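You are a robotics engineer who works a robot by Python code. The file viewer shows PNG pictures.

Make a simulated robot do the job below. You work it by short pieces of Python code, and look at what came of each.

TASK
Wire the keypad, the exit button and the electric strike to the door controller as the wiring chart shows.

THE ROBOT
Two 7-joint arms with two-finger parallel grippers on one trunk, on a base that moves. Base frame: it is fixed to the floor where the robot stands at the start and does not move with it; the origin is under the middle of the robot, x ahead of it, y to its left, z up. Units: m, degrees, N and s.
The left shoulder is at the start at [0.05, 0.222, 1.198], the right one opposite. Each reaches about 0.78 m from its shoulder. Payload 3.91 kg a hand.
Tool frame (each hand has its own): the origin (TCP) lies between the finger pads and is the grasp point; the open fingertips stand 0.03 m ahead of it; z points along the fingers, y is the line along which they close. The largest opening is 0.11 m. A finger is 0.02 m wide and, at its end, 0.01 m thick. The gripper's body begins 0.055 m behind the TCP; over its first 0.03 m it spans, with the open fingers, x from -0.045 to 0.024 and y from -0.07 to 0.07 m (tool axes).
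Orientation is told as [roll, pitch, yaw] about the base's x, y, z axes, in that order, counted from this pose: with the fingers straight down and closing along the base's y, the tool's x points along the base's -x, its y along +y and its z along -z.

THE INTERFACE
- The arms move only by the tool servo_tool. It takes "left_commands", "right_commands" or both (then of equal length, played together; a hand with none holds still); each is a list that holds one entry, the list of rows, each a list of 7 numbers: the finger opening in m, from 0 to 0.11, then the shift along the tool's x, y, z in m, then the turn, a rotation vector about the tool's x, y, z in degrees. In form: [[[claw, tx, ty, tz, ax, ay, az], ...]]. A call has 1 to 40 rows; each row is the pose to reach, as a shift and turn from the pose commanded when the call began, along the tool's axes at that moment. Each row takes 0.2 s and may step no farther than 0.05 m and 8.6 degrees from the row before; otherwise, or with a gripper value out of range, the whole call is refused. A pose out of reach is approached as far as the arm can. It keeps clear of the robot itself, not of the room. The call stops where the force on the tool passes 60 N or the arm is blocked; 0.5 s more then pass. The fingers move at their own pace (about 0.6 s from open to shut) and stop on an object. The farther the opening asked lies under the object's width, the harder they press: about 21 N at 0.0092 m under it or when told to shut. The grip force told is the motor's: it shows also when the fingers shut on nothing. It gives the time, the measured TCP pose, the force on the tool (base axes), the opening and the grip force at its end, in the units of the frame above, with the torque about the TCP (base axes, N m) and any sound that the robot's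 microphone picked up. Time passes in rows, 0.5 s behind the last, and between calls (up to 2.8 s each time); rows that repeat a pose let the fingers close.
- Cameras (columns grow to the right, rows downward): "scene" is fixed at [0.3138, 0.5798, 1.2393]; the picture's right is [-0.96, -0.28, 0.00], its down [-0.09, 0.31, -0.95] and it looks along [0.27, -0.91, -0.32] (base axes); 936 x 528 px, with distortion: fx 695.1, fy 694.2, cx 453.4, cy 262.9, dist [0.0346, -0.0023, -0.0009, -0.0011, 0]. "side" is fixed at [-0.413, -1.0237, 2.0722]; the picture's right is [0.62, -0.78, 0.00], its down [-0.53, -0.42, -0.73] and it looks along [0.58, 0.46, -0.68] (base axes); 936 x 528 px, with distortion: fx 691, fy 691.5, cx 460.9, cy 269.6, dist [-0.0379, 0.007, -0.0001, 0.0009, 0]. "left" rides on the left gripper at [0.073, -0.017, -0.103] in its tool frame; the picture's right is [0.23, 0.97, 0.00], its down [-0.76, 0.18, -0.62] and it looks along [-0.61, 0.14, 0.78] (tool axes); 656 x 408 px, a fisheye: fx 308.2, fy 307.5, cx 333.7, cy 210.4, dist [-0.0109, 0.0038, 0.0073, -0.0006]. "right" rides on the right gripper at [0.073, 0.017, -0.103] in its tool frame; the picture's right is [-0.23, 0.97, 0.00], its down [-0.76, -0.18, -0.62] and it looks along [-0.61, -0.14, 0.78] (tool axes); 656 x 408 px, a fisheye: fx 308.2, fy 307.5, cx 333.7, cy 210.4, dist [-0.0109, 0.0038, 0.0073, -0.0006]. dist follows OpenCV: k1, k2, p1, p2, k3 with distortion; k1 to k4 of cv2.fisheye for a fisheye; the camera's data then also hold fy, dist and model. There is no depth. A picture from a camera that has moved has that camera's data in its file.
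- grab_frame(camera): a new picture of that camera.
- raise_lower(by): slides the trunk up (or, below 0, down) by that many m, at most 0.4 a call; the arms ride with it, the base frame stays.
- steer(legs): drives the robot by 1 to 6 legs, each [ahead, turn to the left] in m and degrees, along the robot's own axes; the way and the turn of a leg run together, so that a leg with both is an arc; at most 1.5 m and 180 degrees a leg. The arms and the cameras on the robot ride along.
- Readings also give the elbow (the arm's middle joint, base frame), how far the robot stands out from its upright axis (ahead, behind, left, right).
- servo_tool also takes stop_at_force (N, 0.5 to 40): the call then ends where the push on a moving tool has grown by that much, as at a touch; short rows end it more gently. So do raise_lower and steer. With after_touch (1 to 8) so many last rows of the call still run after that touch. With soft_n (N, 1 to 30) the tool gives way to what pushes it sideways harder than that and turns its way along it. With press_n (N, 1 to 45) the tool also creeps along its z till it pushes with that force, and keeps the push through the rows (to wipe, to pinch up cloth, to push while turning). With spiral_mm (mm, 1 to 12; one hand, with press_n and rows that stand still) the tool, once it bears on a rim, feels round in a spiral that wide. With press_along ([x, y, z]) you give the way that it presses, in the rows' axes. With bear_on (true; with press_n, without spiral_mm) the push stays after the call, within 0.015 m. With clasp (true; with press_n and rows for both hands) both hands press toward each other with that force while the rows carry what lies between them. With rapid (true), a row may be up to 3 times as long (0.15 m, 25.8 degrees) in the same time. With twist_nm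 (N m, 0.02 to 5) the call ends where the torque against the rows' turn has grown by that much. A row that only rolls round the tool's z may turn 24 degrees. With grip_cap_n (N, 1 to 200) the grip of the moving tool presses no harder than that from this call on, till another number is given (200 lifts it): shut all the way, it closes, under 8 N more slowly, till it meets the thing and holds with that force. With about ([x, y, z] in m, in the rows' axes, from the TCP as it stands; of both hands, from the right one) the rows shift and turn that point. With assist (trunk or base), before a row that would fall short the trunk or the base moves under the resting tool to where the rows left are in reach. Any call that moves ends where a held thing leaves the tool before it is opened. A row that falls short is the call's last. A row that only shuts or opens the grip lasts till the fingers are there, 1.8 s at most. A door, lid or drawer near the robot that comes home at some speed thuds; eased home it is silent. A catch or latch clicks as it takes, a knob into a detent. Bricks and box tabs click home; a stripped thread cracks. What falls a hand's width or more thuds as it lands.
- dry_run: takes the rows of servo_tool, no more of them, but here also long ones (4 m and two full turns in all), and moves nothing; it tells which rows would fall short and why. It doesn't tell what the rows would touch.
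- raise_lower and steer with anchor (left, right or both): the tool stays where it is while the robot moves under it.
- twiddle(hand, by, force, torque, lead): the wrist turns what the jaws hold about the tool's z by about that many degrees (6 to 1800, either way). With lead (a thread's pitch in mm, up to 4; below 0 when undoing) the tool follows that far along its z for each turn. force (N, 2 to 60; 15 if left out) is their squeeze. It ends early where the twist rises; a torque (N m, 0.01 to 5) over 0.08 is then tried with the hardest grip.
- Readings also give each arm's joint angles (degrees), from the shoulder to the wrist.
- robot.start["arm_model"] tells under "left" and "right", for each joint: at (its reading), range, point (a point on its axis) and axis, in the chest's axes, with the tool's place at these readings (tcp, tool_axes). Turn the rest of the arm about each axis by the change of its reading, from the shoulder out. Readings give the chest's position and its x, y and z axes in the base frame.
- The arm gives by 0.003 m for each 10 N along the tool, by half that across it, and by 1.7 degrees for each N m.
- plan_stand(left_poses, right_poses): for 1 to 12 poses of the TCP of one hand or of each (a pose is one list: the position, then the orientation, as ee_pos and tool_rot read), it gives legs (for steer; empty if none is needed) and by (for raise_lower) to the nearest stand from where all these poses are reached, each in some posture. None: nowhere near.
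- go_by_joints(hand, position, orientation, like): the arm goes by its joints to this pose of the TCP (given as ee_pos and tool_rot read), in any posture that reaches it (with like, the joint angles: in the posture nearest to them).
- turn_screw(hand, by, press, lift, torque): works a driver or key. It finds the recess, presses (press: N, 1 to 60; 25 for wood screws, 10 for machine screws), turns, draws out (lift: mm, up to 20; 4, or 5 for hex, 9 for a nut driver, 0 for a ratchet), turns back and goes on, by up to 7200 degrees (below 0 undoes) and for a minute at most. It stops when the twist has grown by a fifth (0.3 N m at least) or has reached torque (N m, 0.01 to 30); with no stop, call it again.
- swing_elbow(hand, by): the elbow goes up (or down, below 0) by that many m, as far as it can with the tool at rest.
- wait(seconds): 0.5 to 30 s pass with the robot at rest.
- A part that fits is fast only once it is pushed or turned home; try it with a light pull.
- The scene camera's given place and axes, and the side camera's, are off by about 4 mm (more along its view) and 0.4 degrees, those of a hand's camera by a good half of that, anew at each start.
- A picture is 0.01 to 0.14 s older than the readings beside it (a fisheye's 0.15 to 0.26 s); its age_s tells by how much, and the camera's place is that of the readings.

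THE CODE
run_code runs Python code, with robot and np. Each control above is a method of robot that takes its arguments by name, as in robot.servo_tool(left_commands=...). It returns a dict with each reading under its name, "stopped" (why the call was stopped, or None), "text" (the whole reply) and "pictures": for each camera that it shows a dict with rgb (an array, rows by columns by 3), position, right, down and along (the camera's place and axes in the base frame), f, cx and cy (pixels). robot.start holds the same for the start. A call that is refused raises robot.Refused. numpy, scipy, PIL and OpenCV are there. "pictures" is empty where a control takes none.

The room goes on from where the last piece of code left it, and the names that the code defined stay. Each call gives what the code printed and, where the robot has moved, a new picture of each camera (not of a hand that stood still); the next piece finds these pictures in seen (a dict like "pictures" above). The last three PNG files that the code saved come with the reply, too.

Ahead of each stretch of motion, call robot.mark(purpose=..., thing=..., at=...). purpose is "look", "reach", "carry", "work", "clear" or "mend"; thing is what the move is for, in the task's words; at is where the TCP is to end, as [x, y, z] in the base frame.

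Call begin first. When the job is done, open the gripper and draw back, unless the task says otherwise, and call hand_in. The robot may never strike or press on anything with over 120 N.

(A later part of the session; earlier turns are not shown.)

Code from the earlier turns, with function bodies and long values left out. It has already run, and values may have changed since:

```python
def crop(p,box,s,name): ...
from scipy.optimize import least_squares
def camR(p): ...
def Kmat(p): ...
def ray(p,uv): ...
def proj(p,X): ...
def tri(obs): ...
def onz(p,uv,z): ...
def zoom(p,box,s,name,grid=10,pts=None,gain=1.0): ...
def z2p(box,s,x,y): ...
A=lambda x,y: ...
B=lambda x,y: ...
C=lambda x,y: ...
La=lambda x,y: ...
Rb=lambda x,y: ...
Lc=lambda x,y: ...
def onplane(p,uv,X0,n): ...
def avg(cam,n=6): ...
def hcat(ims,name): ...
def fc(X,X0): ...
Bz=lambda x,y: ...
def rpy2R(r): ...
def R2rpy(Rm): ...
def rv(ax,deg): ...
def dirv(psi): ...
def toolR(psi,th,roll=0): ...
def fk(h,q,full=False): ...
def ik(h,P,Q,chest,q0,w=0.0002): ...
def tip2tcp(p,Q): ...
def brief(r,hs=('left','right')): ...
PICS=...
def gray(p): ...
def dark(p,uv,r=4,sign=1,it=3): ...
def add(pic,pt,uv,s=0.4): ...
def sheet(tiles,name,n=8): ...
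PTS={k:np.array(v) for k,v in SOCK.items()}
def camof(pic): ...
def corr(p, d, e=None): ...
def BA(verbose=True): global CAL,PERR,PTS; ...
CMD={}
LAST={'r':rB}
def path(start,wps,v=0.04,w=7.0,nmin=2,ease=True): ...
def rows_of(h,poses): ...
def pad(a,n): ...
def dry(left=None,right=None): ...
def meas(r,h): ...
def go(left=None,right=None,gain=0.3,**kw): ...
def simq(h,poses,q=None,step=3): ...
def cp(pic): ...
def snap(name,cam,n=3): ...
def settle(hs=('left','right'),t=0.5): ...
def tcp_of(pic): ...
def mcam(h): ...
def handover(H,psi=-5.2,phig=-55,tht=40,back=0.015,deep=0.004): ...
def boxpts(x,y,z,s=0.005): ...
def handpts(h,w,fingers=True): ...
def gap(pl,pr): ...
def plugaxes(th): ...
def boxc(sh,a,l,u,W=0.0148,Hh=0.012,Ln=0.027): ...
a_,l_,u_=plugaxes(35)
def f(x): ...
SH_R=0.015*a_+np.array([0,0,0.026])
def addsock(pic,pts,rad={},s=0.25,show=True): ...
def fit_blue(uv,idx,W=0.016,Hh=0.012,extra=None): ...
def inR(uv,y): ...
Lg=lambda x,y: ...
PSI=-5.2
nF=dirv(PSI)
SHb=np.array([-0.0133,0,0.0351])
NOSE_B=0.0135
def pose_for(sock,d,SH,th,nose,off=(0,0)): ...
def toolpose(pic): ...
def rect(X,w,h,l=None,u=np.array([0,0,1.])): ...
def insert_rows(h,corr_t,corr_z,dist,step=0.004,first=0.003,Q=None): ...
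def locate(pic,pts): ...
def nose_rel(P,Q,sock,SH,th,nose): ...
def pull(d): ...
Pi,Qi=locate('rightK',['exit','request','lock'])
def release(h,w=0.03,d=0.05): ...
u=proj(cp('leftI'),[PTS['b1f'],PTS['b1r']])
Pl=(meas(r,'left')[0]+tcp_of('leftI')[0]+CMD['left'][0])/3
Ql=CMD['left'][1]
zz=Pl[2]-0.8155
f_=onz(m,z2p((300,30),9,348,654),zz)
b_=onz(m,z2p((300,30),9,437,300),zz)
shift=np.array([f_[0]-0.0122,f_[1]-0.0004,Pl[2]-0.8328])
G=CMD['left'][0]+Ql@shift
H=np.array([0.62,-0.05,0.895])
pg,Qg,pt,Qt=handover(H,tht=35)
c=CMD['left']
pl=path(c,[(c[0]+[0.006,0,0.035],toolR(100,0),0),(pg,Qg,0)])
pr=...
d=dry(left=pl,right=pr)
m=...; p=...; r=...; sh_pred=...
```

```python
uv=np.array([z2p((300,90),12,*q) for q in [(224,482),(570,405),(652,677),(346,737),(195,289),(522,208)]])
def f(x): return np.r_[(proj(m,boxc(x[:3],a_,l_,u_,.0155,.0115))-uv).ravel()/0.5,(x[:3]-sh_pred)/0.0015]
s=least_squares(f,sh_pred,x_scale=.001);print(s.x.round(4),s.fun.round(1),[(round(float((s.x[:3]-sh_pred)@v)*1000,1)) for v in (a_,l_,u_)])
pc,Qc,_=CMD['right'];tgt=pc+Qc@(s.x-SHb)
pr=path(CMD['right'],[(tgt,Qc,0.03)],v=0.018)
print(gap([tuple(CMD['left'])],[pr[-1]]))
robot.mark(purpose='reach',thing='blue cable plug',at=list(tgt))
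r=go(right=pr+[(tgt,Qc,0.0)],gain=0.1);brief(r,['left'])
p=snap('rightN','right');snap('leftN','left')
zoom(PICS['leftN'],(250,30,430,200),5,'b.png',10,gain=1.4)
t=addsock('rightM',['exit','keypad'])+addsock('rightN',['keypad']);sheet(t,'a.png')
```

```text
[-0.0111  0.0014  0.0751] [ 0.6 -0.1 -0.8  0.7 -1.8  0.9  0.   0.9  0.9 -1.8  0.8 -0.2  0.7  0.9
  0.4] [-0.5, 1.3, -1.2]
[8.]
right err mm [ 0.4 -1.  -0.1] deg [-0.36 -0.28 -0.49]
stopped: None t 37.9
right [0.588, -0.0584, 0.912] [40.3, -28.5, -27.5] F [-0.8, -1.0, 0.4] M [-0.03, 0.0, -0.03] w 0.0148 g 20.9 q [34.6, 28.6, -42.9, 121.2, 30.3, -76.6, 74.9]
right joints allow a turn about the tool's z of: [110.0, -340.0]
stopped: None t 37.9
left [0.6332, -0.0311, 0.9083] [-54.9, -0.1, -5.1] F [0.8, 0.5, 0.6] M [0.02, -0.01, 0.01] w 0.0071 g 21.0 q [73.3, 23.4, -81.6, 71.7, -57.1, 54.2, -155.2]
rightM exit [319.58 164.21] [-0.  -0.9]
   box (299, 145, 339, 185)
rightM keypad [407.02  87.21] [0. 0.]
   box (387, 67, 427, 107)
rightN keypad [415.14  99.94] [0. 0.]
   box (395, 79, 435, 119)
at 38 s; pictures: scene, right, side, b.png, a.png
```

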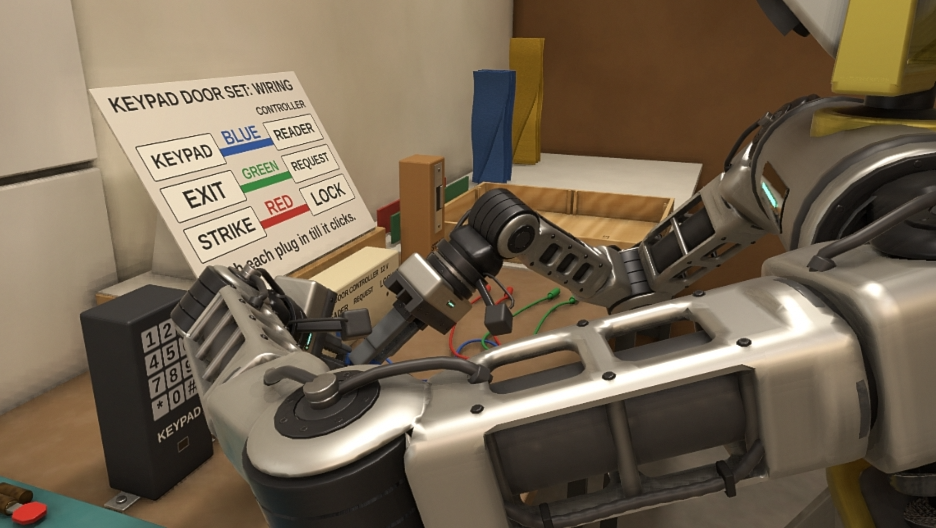

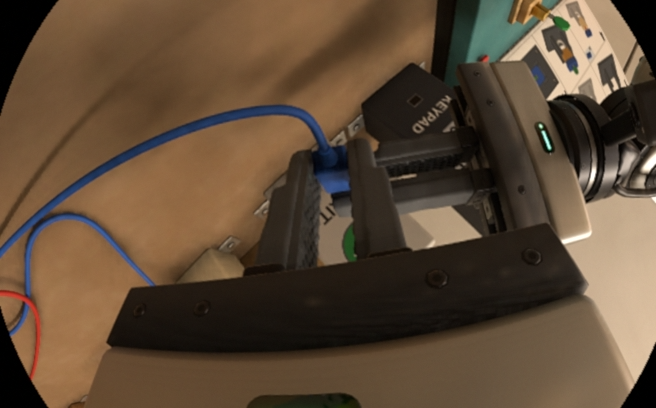

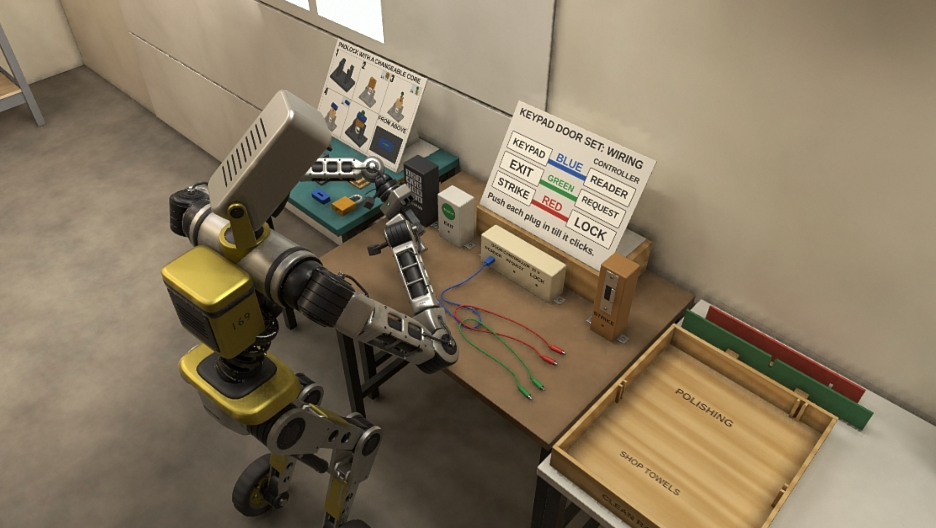

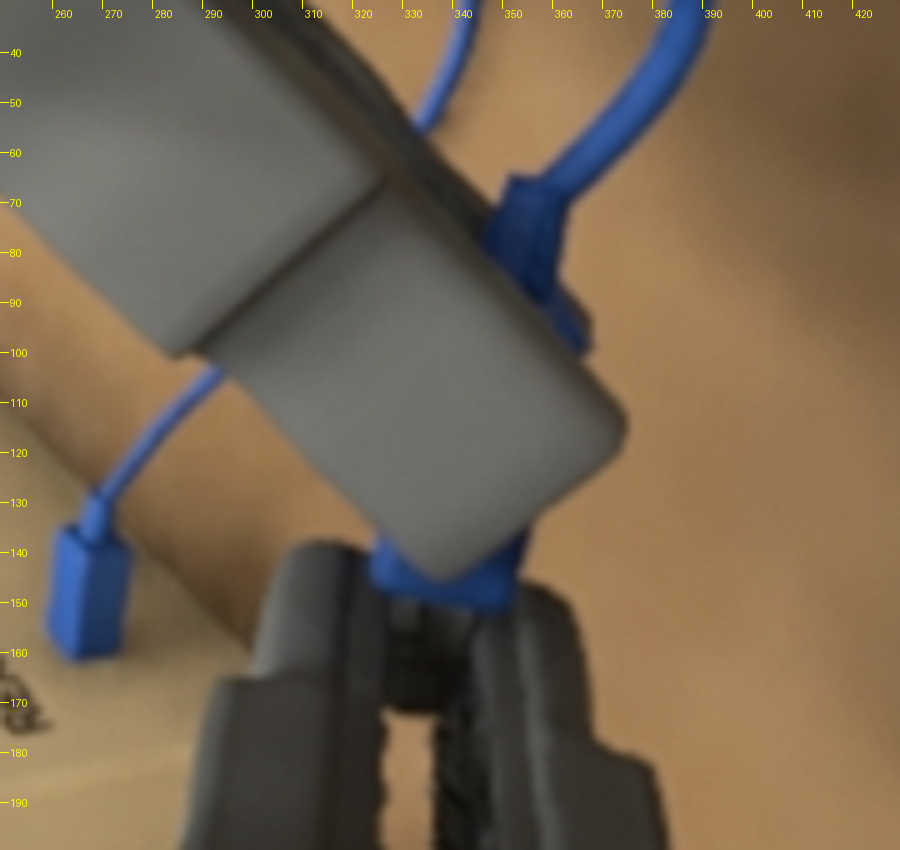

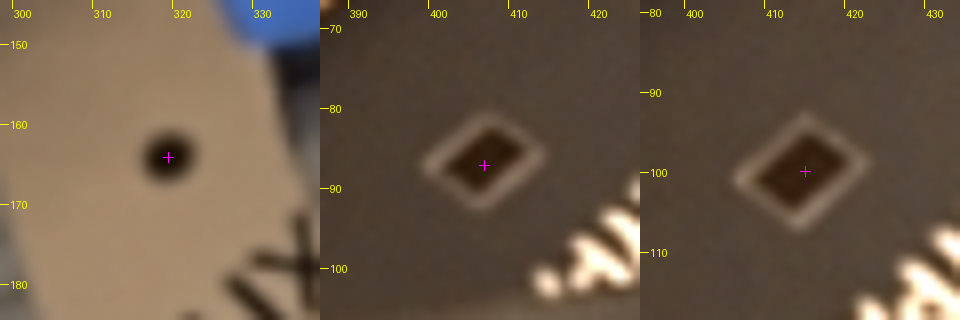

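```python
add('rightM','keypad',z2p((387,67),8,484-320,161),0.3);add('rightN','keypad',z2p((395,79),8,801-640,171),0.3)
pl=release('left',0.028,0.045)
robot.mark(purpose='clear',thing='blue cable plug',at=list(pl[-1][0]))
r=go(left=pl,gain=0.15);brief(r,['right'])
p=snap('rightO','right');snap('leftO','left')
zoom(p,(295,130,375,220),12,'a.png',10,gain=1.4)
zoom(PICS['leftO'],(290,30,400,170),8,'b.png',10,gain=1.4)
BA(False)
print('teal',tri([(cp('side0'),(340,232)),(cp('leftB'),(509,146))]),tri([(cp('side0'),(245,173)),(cp('leftB'),(645,229))]))
```

```text
left err mm [-1.   1.5 -1.3] deg [ 0.09 -0.08  0.2 ]
stopped: None t 39.6
left [0.6359, 0.0064, 0.9333] [-54.9, -0.1, -5.0] F [-0.7, -0.8, -0.2] M [-0.01, -0.01, 0.01] w 0.0278 g 0.0 q [75.0, 28.8, -79.5, 74.5, -55.6, 58.3, -155.2]
left joints allow a turn about the tool's z of: [20.0, -360.0]
stopped: None t 39.6
right [0.588, -0.0581, 0.9124] [40.3, -28.5, -27.5] F [0.0, -0.2, 0.3] M [0.03, 0.02, -0.02] w 0.0147 g 21.0 q [34.6, 28.6, -42.9, 121.2, 30.3, -76.5, 74.8]
keypad [0.7484 0.0703 0.8408] [0.8 0.5 0.6]
exit [ 0.7359 -0.0636  0.841 ] [0.7 0.4 0.6]
reader [ 0.7212 -0.2277  0.8407] [0.7 0.6 0.6]
request [ 0.7143 -0.3024  0.8406] [0.6 0.5 0.5]
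lock [ 0.7077 -0.3772  0.8405] [0.6 0.5 0.6]
strike [ 0.6892 -0.5817  0.84  ] [0.7 0.7 0.8]
g1 [ 0.4292 -0.5333  0.8084] [0.7 0.7 1.4]
g2 [ 0.467  -0.5435  0.8085] [0.7 0.7 1.4]
r1 [ 0.5427 -0.5259  0.8081] [0.8 0.7 1.3]
r2 [ 0.582  -0.5233  0.808 ] [0.9 0.7 1.2]
b1 [ 0.4568 -0.0318  0.8111] [0.6 0.6 1. ]
b2 [ 0.4949 -0.0192  0.8106] [0.6 0.6 1. ]
b2f [ 0.4906 -0.0069  0.8148] [0.5 0.5 0.9]
b2r [ 0.4991 -0.0322  0.8155] [0.5 0.5 1. ]
b1f [ 0.4527 -0.0197  0.8151] [0.6 0.5 0.9]
b1r [ 0.4615 -0.0449  0.8146] [0.5 0.5 1. ]
teal (array([0.54388061, 0.17596943, 0.84497374]), [array([-1.2, -0.8]), array([-2.7, -0.6])]) (array([0.55593511, 0.58688642, 0.88385828]), [array([ 1.1, -6.1]), array([-1.4, -9. ])])
at 40 s; pictures: scene, left, side, a.png, b.png
```

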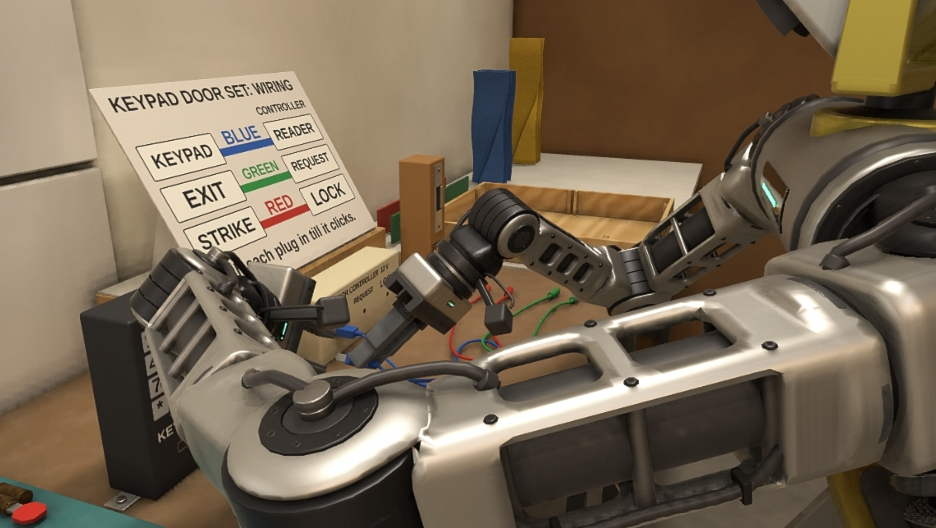

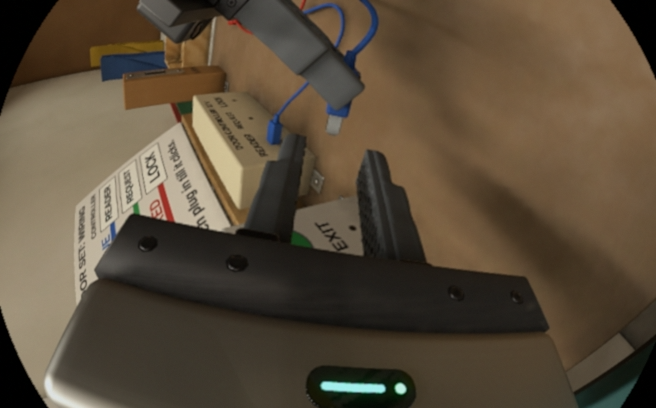

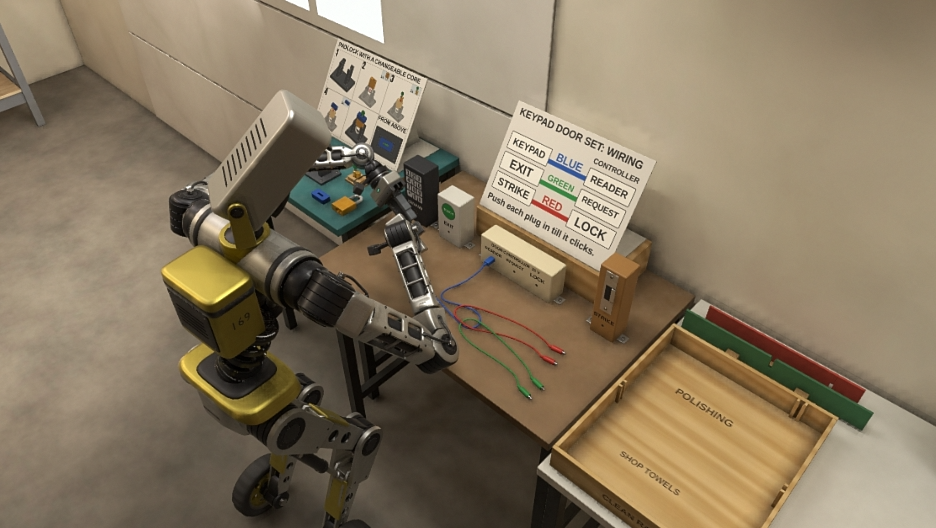

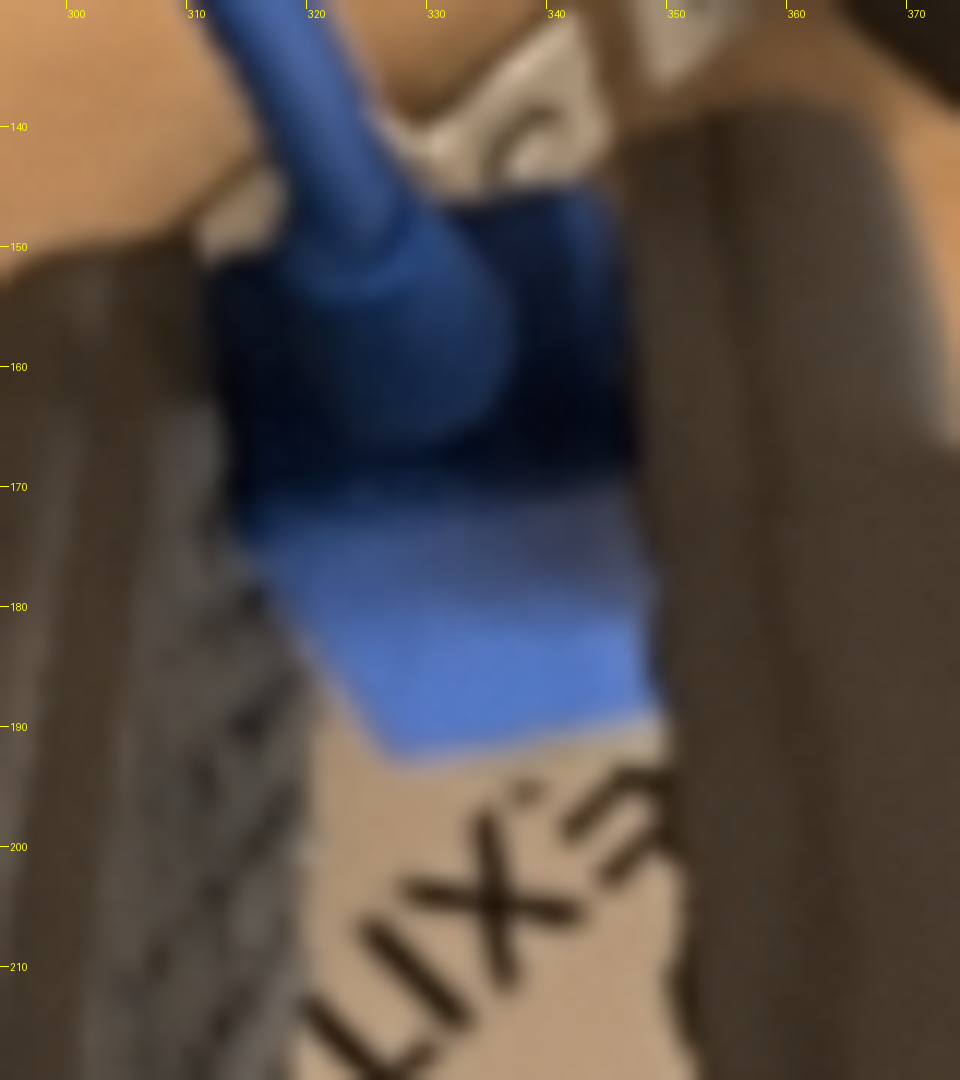

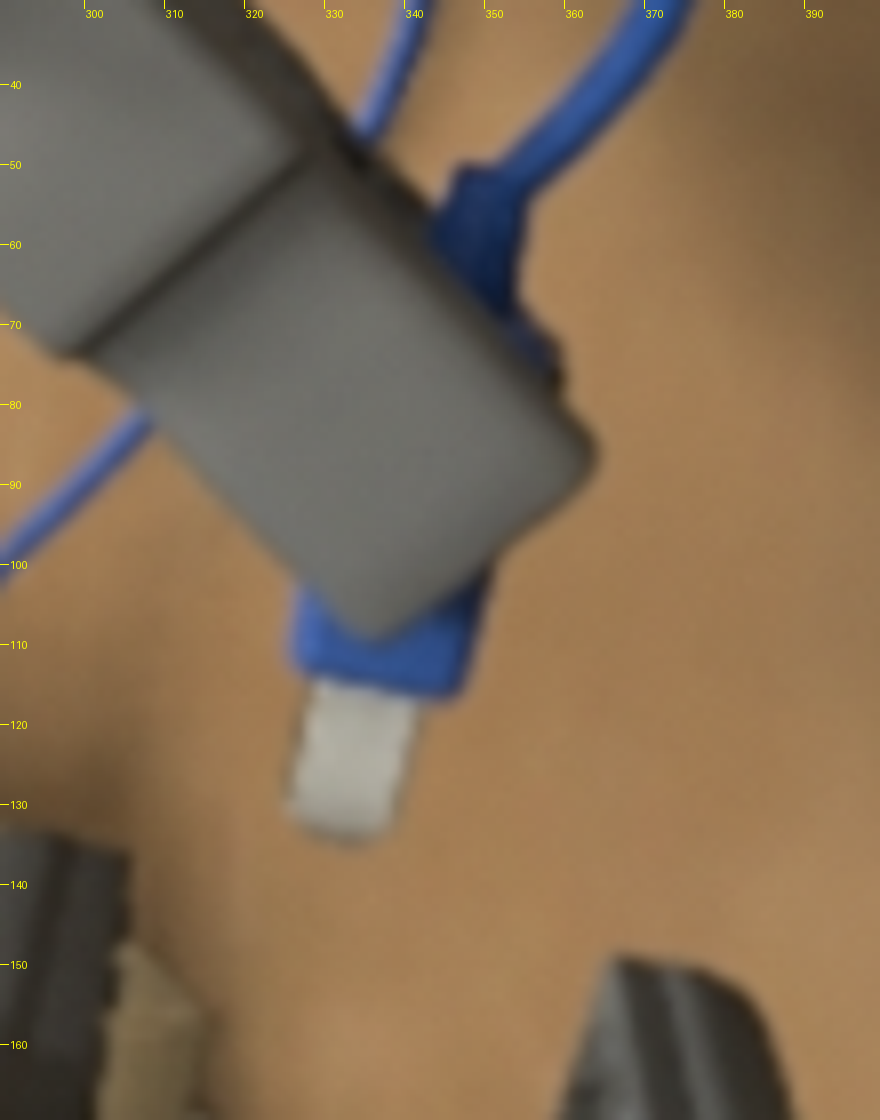

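```python
m=mcam('right')
uv=np.array([z2p((295,130),12,*q) for q in [(235,535),(385,770),(203,268),(600,180)]])
x=fit_blue(uv,[0,3,4,5],0.0155,0.0115)
Pr,Qr=tcp_of('rightO');Pr=(Pr+meas(r,'right')[0])/2;cl=cp('leftO')
vv={}
for nm,q,y in [('fin front',(372,647),.016),('fin rear',(604,453),.016),('shoulder',(378,690),.008),('nose end',(340,843),.006),('nose root',(366,690),.006),('boot end',(483,167),0)]:
    v=vv[nm]=inR(Lg(*q),y);print(nm,v.round(4),'a,u',round((v-SH_R)@a_*1000,1),round((v-SH_R)@u_*1000,1))
SHb2=x[:3].copy();SHb2[1]=0;THb2=35.7
p_,Q_=pose_for('keypad',0.007,SHb2,THb2,NOSE_B)
c=CMD['left']
pl=path(c,[(c[0]+[-0.04,0.09,0.02],c[1],0.04),(np.array([0.42,0.19,0.92]),toolR(-5,0,-50),0.06)])
c=CMD['right']
pr=path(c,[(c[0]+[0.012,0.012,-0.002],toolR(PSI,35,28),0),(p_-0.03*nF+[0,-0.01,0.01],Q_,0),(p_,Q_,0)],v=0.022,nmin=15)
print(gap(pl,pr));simq('right',pr,step=6);simq('left',pl,step=3)
d=dry(left=pl,right=pr)
```

```text
[-1.49000e-02 -1.00000e-04  3.53000e-02  3.50878e+01] [-0.2  0.5 -0.1  0.2 -0.3 -0.7  0.6 -0.2 -0.2  0.1 -1.3 -0.1  0.4] a,l,u [2.5, -0.1, 0.9]
fin front [-0.0101  0.016   0.0309] a,u -3.9 1.8
fin rear [0.0105 0.016  0.0303] a,u -21.1 -9.6
shoulder [-0.0139  0.008   0.036 ] a,u 2.1 -0.3
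nose end [-0.0246  0.006   0.0441] a,u 15.6 -0.7
nose root [-0.015   0.006   0.0361] a,u 3.1 0.4
boot end [ 0.016  -0.      0.0129] a,u -35.7 1.6
[35. 51. 40. 35. 39. 52. 61. 56. 60. 66. 68. 62. 65. 69. 71.]
0 [ 37.  28. -45. 120.  30. -78.  75.] 0.0 0.0 elb [ 0.34 -0.35  0.91] wr [ 0.47 -0.13  1.04]
6 [ 58.  13. -66.  98.  27. -87.  79.] 0.0 0.0 elb [ 0.42 -0.27  0.97] wr [ 0.52 -0.01  1.04]
12 [ 72.  -4. -83.  66.  35. -81.  77.] 0.0 0.0 elb [ 0.45 -0.18  1.03] wr [0.57 0.08 1.02]
14 [ 73.  -6. -85.  60.  37. -77.  76.] 0.0 0.0 elb [ 0.45 -0.17  1.03] wr [0.59 0.09 1.02]
0 [  72.   31.  -74.   77.  -59.   62. -154.] 0.0 0.0 elb [0.42 0.36 1.04] wr [0.65 0.18 1.05]
3 [  61.   46.  -59.   92.  -63.   70. -151.] 0.0 0.0 elb [0.37 0.43 1.02] wr [0.6  0.26 1.06]
6 [  44.   64.  -45.  112.  -63.   69. -151.] 0.0 0.0 elb [0.28 0.48 1.02] wr [0.51 0.32 1.06]
9 [  21.   81.  -34.  127.  -59.   59. -157.] 0.0 0.0 elb [0.21 0.51 1.07] wr [0.43 0.33 1.04]
15 rows: every row is in reach
at 40 s; pictures: scene, side
```

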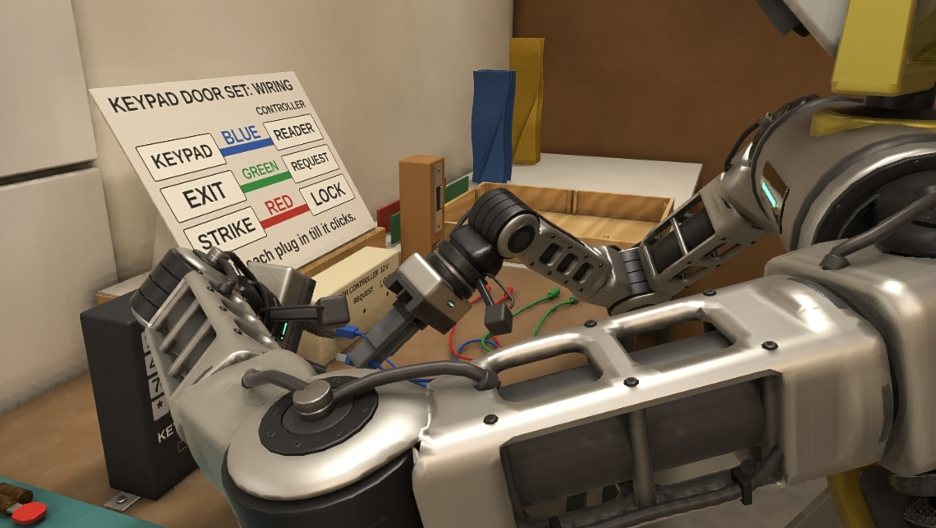

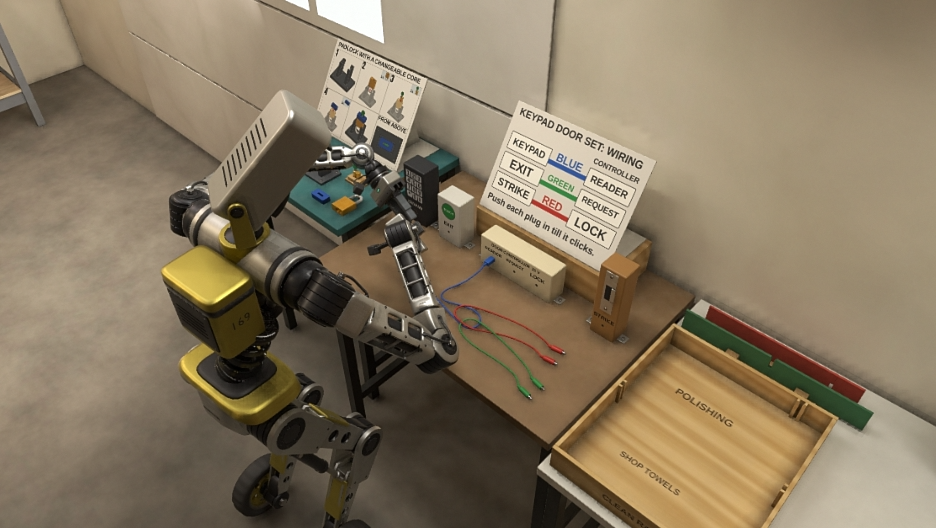

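```python
SHb2=np.array([-0.0141,0,0.0346]);THb2=35.8
p_,Q_=pose_for('keypad',0.007,SHb2,THb2,NOSE_B)
c=CMD['right']
pr=path(c,[(c[0]+[0.012,0.012,-0.002],toolR(PSI,35,28),0),(p_-0.03*nF+[0,-0.01,0.01],Q_,0),(p_,Q_,0)],v=0.022,nmin=16)
robot.mark(purpose='carry',thing='blue cable plug to KEYPAD',at=list(p_))
r=go(left=pl,right=pr,gain=0.15)
p=snap('rightP','right');snap('scene6','scene')
Pt,Qt=locate('rightP',['exit']);nose_rel(Pt,Qt,'keypad',SHb2,THb2,NOSE_B)
a,l,u=plugaxes(THb2);N=Pt+Qt@(SHb2+NOSE_B*a)
pts=np.vstack([rect(PTS['keypad'],.0125,.0088),rect(N-.0015*nF,.0117,.008)])
zoom(PICS['rightP'],(315,170,365,210),20,'a.png',10,gain=2.2,pts=proj(cp('rightP'),pts))
zoom(PICS['scene6'],(170,425,220,460),24,'b.png',10,gain=2,pts=proj(cp('scene6'),np.vstack([pts,rect(N-NOSE_B*nF,.0155,.0115)])))
```

```text
left err mm [2.1 1.4 0.7] deg [ 0.09 -0.11  0.1 ]
right err mm [ 0.9 -0.   0.5] deg [ 0.05 -0.31 -0.14]
stopped: None t 43.2
left [0.4221, 0.1914, 0.9207] [-49.9, -0.1, -4.9] F [0.6, 0.2, 0.7] M [-0.02, 0.0, 0.0] w 0.0599 g 0.0 q [62.8, 84.0, -78.7, 127.0, -54.2, 53.7, -161.6]
right [0.6973, 0.075, 0.8611] [0.1, -36.1, -5.4] F [-0.3, -1.3, -0.5] M [-0.02, -0.02, -0.02] w 0.0147 g 20.8 q [60.0, -10.1, -63.2, 59.5, 15.7, -82.6, 63.9]
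left joints allow a turn about the tool's z of: [10.0, -330.0]
right joints allow a turn about the tool's z of: [110.0, -260.0]
[-0.4  0.2 -1.4 -1.7  1.1  0.6  0.2  1.1]
nose - socket: depth,t,z mm -7.2 0.27 2.38 rpy [-1.000e-02 -3.605e+01 -5.420e+00]
at 43 s; pictures: scene, right, left, side, a.png, b.png
```

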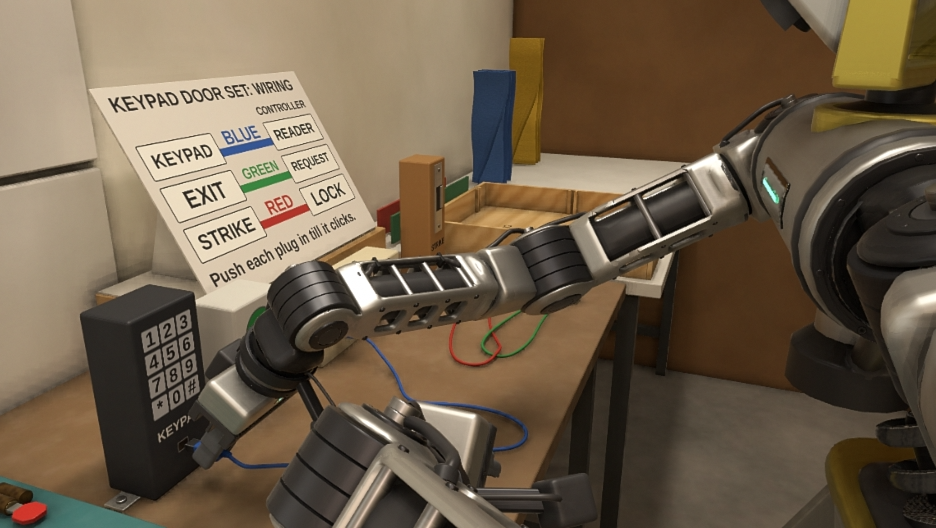

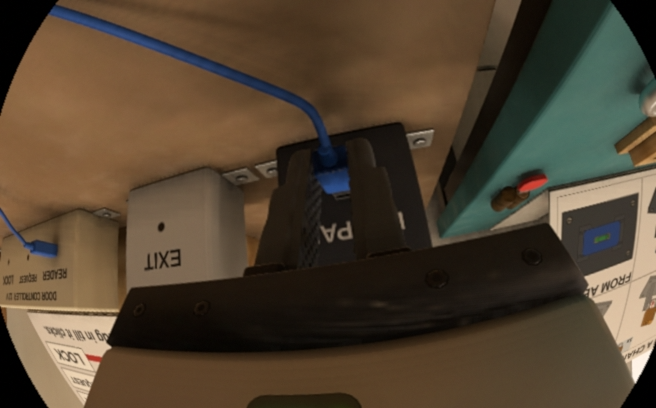

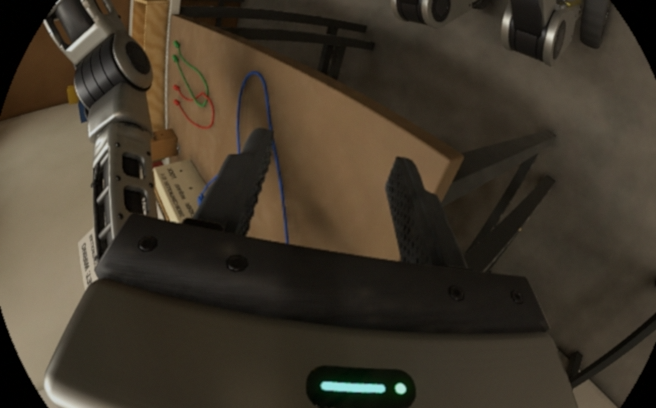

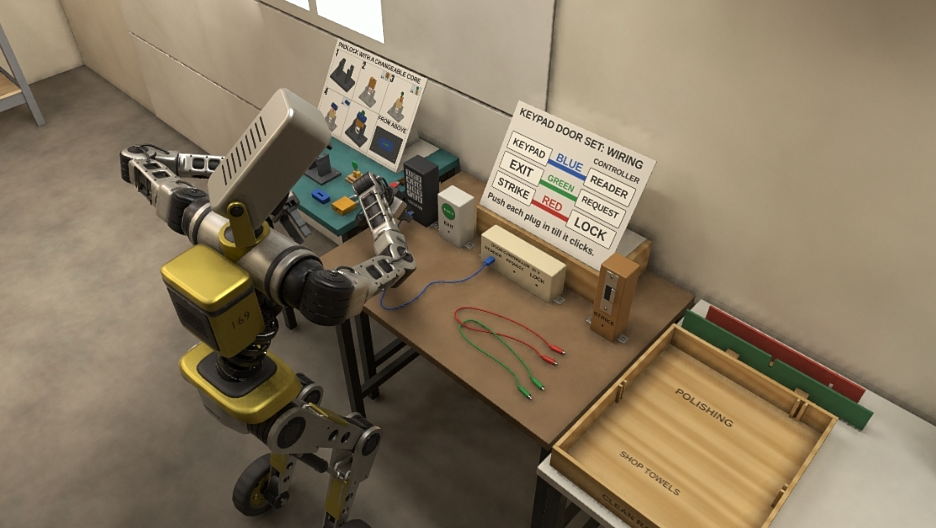

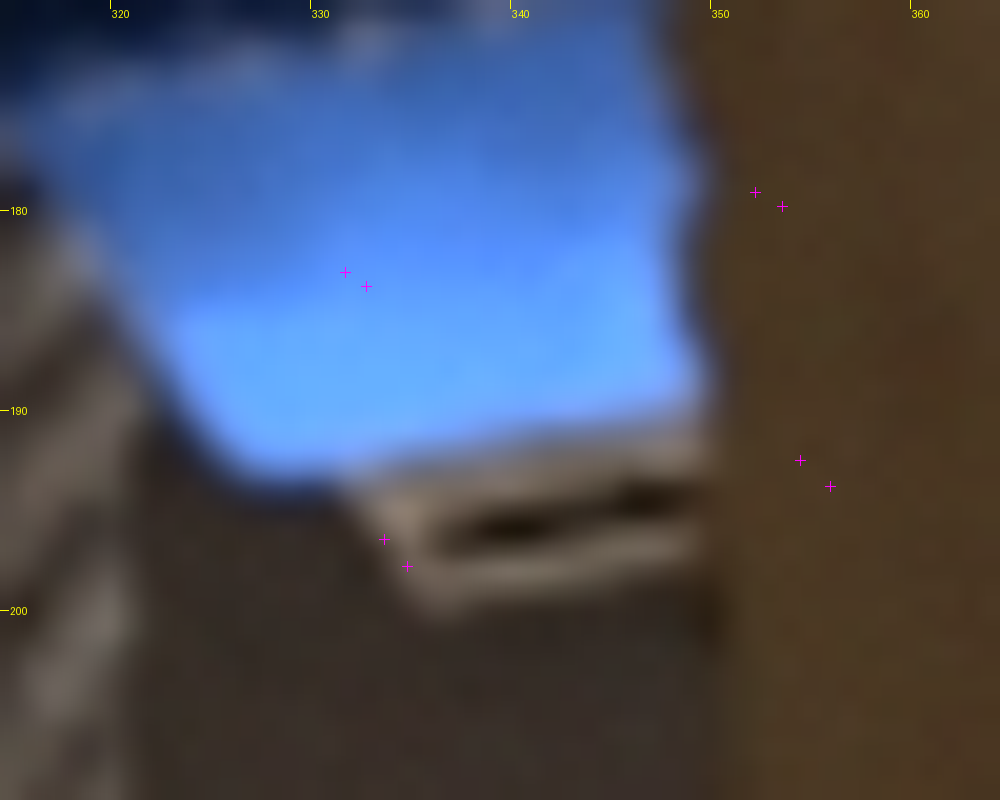

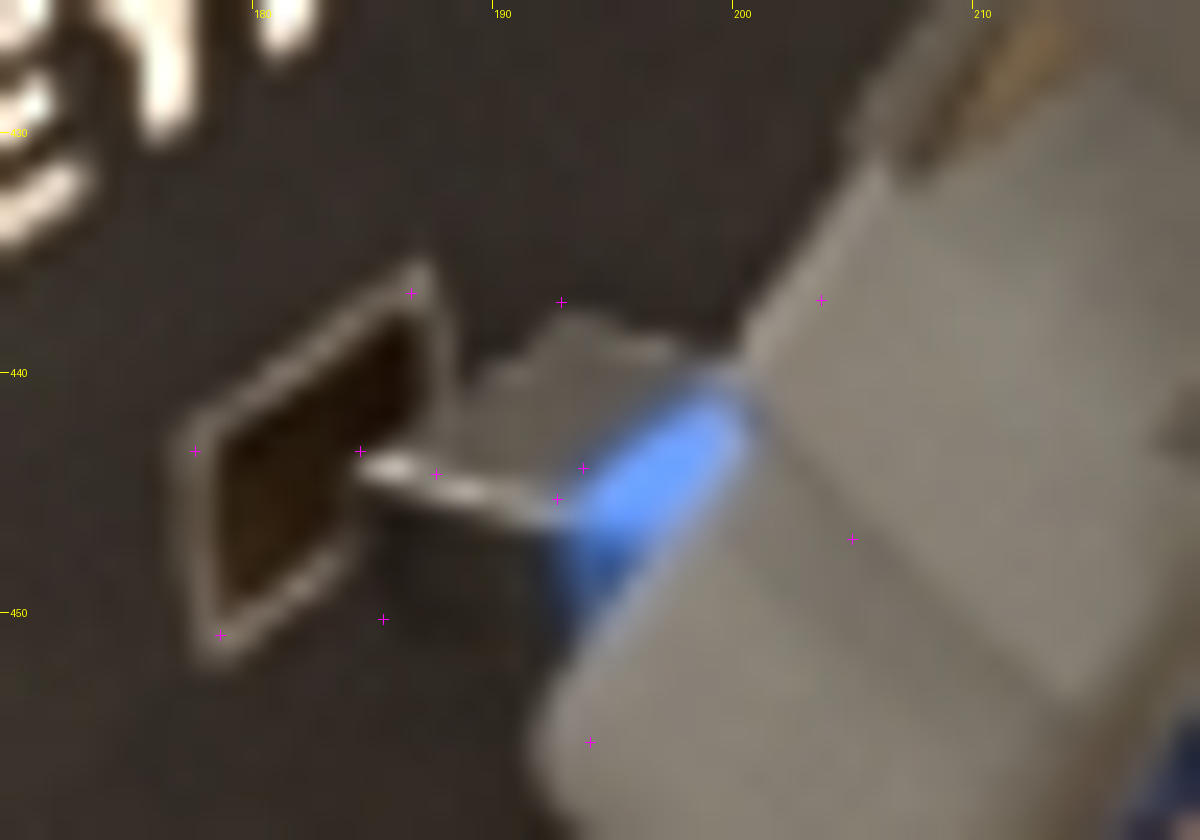

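```python
r=settle(['right'])
p=snap('rightP','right',5);snap('scene6','scene',5)
Pt,Qt=locate('rightP',['exit']);nose_rel(Pt,Qt,'keypad',SHb2,THb2,NOSE_B)
print(Pt,CMD['right'][0])
a,l,u=plugaxes(THb2);N=Pt+Qt@(SHb2+NOSE_B*a)
pts=np.vstack([rect(PTS['keypad'],.0125,.0088),rect(N-.0015*nF,.0117,.008)])
zoom(PICS['rightP'],(315,170,365,210),20,'a.png',10,gain=2.2,pts=proj(cp('rightP'),pts))
zoom(PICS['scene6'],(170,425,220,460),24,'b.png',10,gain=2,pts=proj(cp('scene6'),np.vstack([pts,rect(N-NOSE_B*nF,.0155,.0115)])))
```

```text
stopped: None t 43.7
right [0.6971, 0.0749, 0.8613] [0.1, -36.1, -5.4] F [-0.1, 0.1, -0.6] M [0.01, 0.0, 0.03] w 0.0147 g 21.1 q [60.0, -10.0, -63.2, 59.6, 15.7, -82.6, 64.0]
[-0.2  0.1 -0.6 -0.7  0.4  0.2  0.1  0.5]
nose - socket: depth,t,z mm -6.82 1.23 1.83 rpy [  0.04 -36.06  -5.38]
[0.69664651 0.07636163 0.86223732] [0.69656818 0.07502804 0.86068996]
at 44 s; pictures: scene, side, a.png, b.png
```

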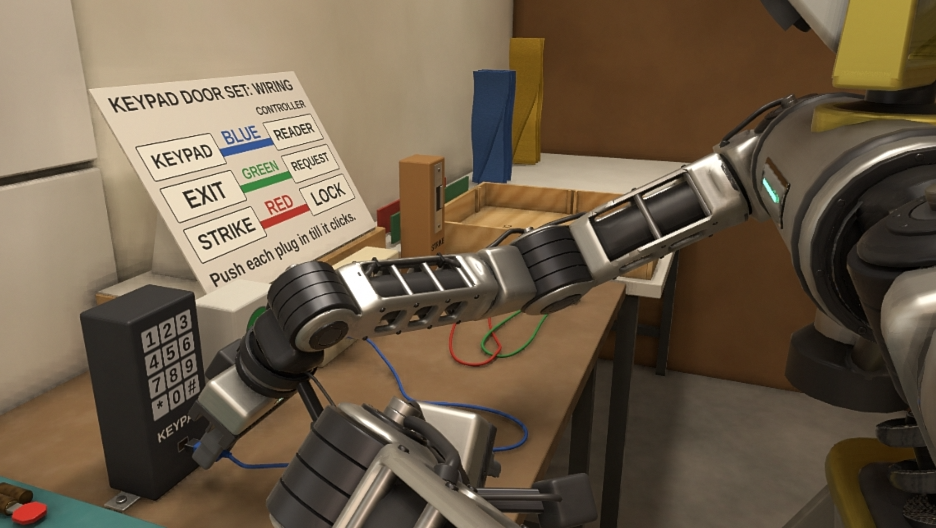

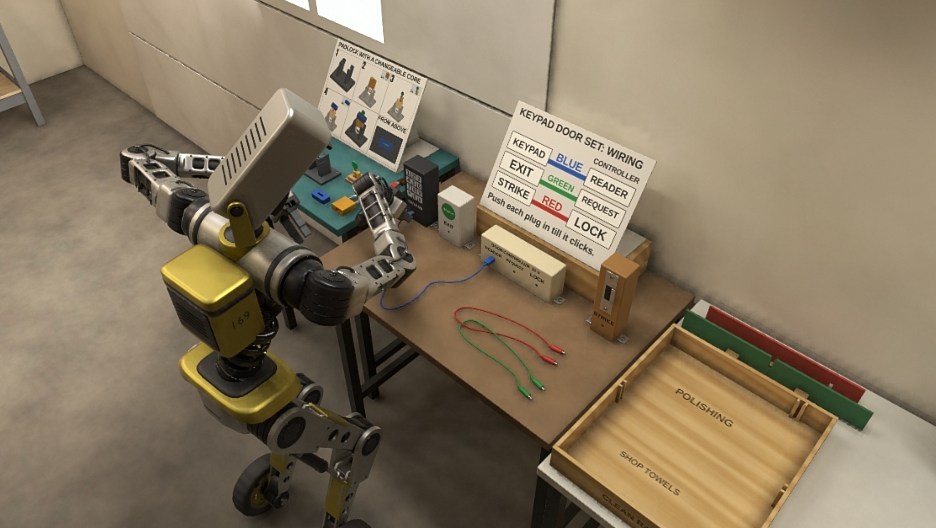

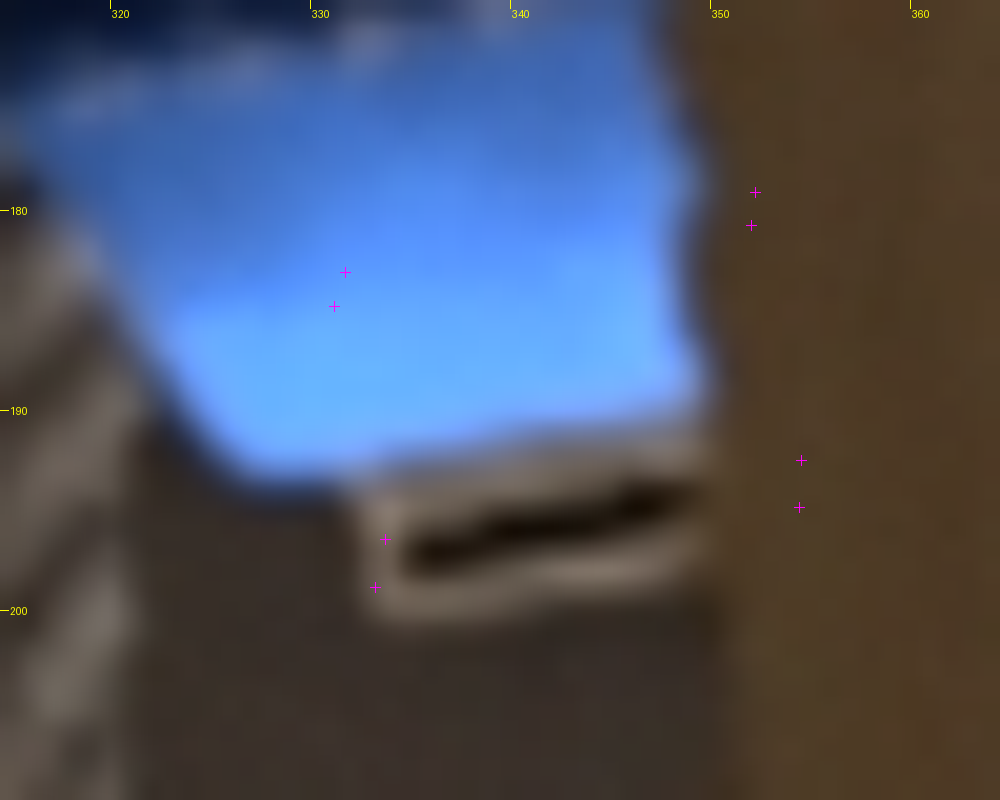

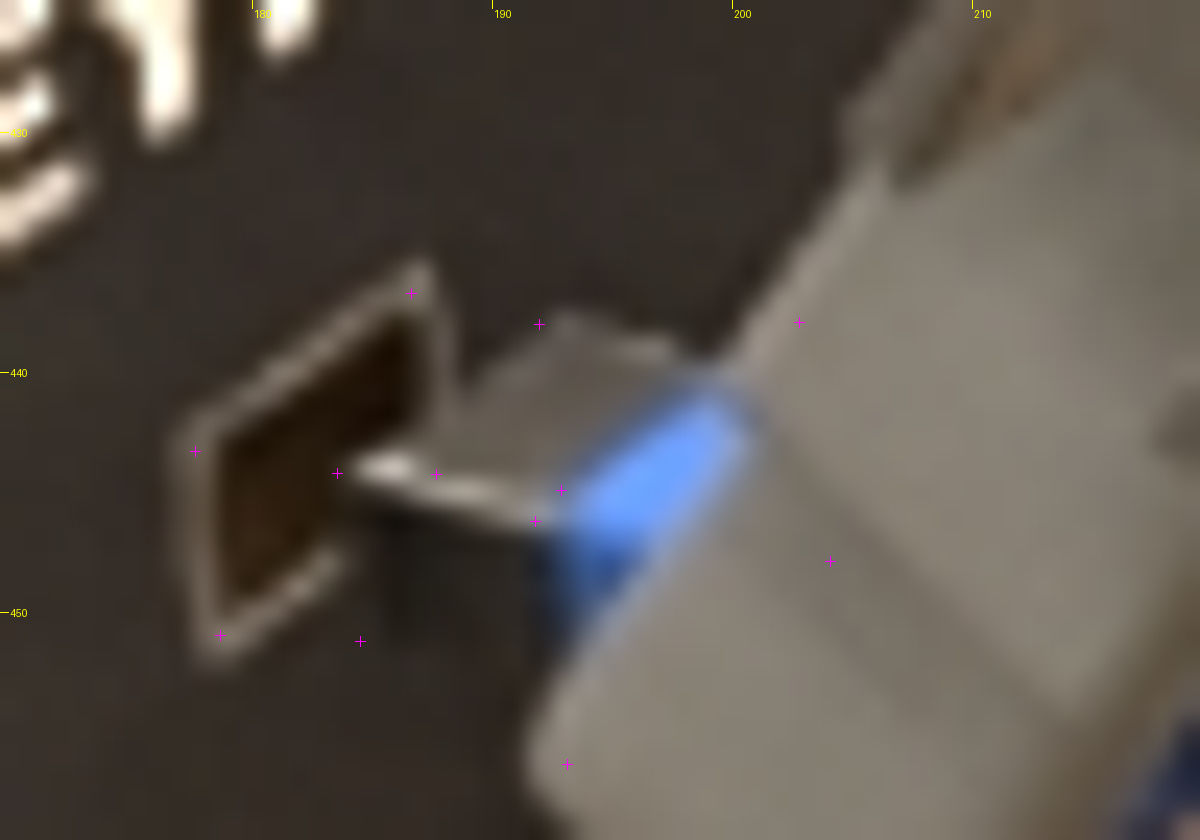

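```python
def slide_in(sock,ct,cz,gapd,depth,label,stop=10):
    P_before=meas(LAST['r'],'right')[0]
    pr=insert_rows('right',ct,cz,gapd+depth,first=0.002)
    robot.mark(purpose='work',thing=label,at=list(pr[-1][0]))
    r=go(right=pr,stop_at_force=stop,gain=0)
    dd=(meas(r,'right')[0]-P_before)@nF-gapd;print('depth by reading mm',round(dd*1000,1),'heard',r.get('heard'))
    return r,dd
def press_home(F=20,n=5):
    Q=CMD['right'][1]
    r=go(right=[tuple(CMD['right'])]*n,press_n=F,press_along=list(map(float,Q.T@nF)));print('heard',r.get('heard'));return r
r,dd=slide_in('keypad',-0.0009,-0.00165,0.0068,0.0125,'blue cable plug into KEYPAD')
if dd>0.007:
    r=press_home()
snap('rightQ','right');Pi,Qi=locate('rightQ',['exit']);nose_rel(Pi,Qi,'keypad',SHb2,THb2,NOSE_B)
snap('scene7','scene');zoom(PICS['scene7'],(160,415,240,475),14,'b.png',10,gain=2)
```

```text
right err mm [-10.9   1.6   0.6] deg [-0.01  0.05 -0.18]
stopped: stopped in row 5 (right hand): the force on the tool changed by as much as was asked; the commanded pose now lies on the row's line, as far along as the tool got t 45.2
right [0.7048, 0.074, 0.8596] [0.0, -35.8, -5.4] F [-0.8, 1.4, 0.2] M [0.02, -0.04, 0.1] w 0.0147 g 20.8 q [60.5, -10.6, -62.6, 56.9, 16.0, -81.1, 62.9]
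right joints allow a turn about the tool's z of: [110.0, -260.0]
stopped in row 5 (right hand): the force on the tool changed by as much as was asked; the commanded pose now lies on the row's line, as far along as the tool got
depth by reading mm 0.9 heard None
[ 0.2  0.6  1.4  0.1  3.2  1.1  1.2 -0.6]
nose - socket: depth,t,z mm 1.49 -0.28 0.14 rpy [-1.000e-02 -3.596e+01 -5.180e+00]
at 45 s; pictures: scene, right, side, b.png
```

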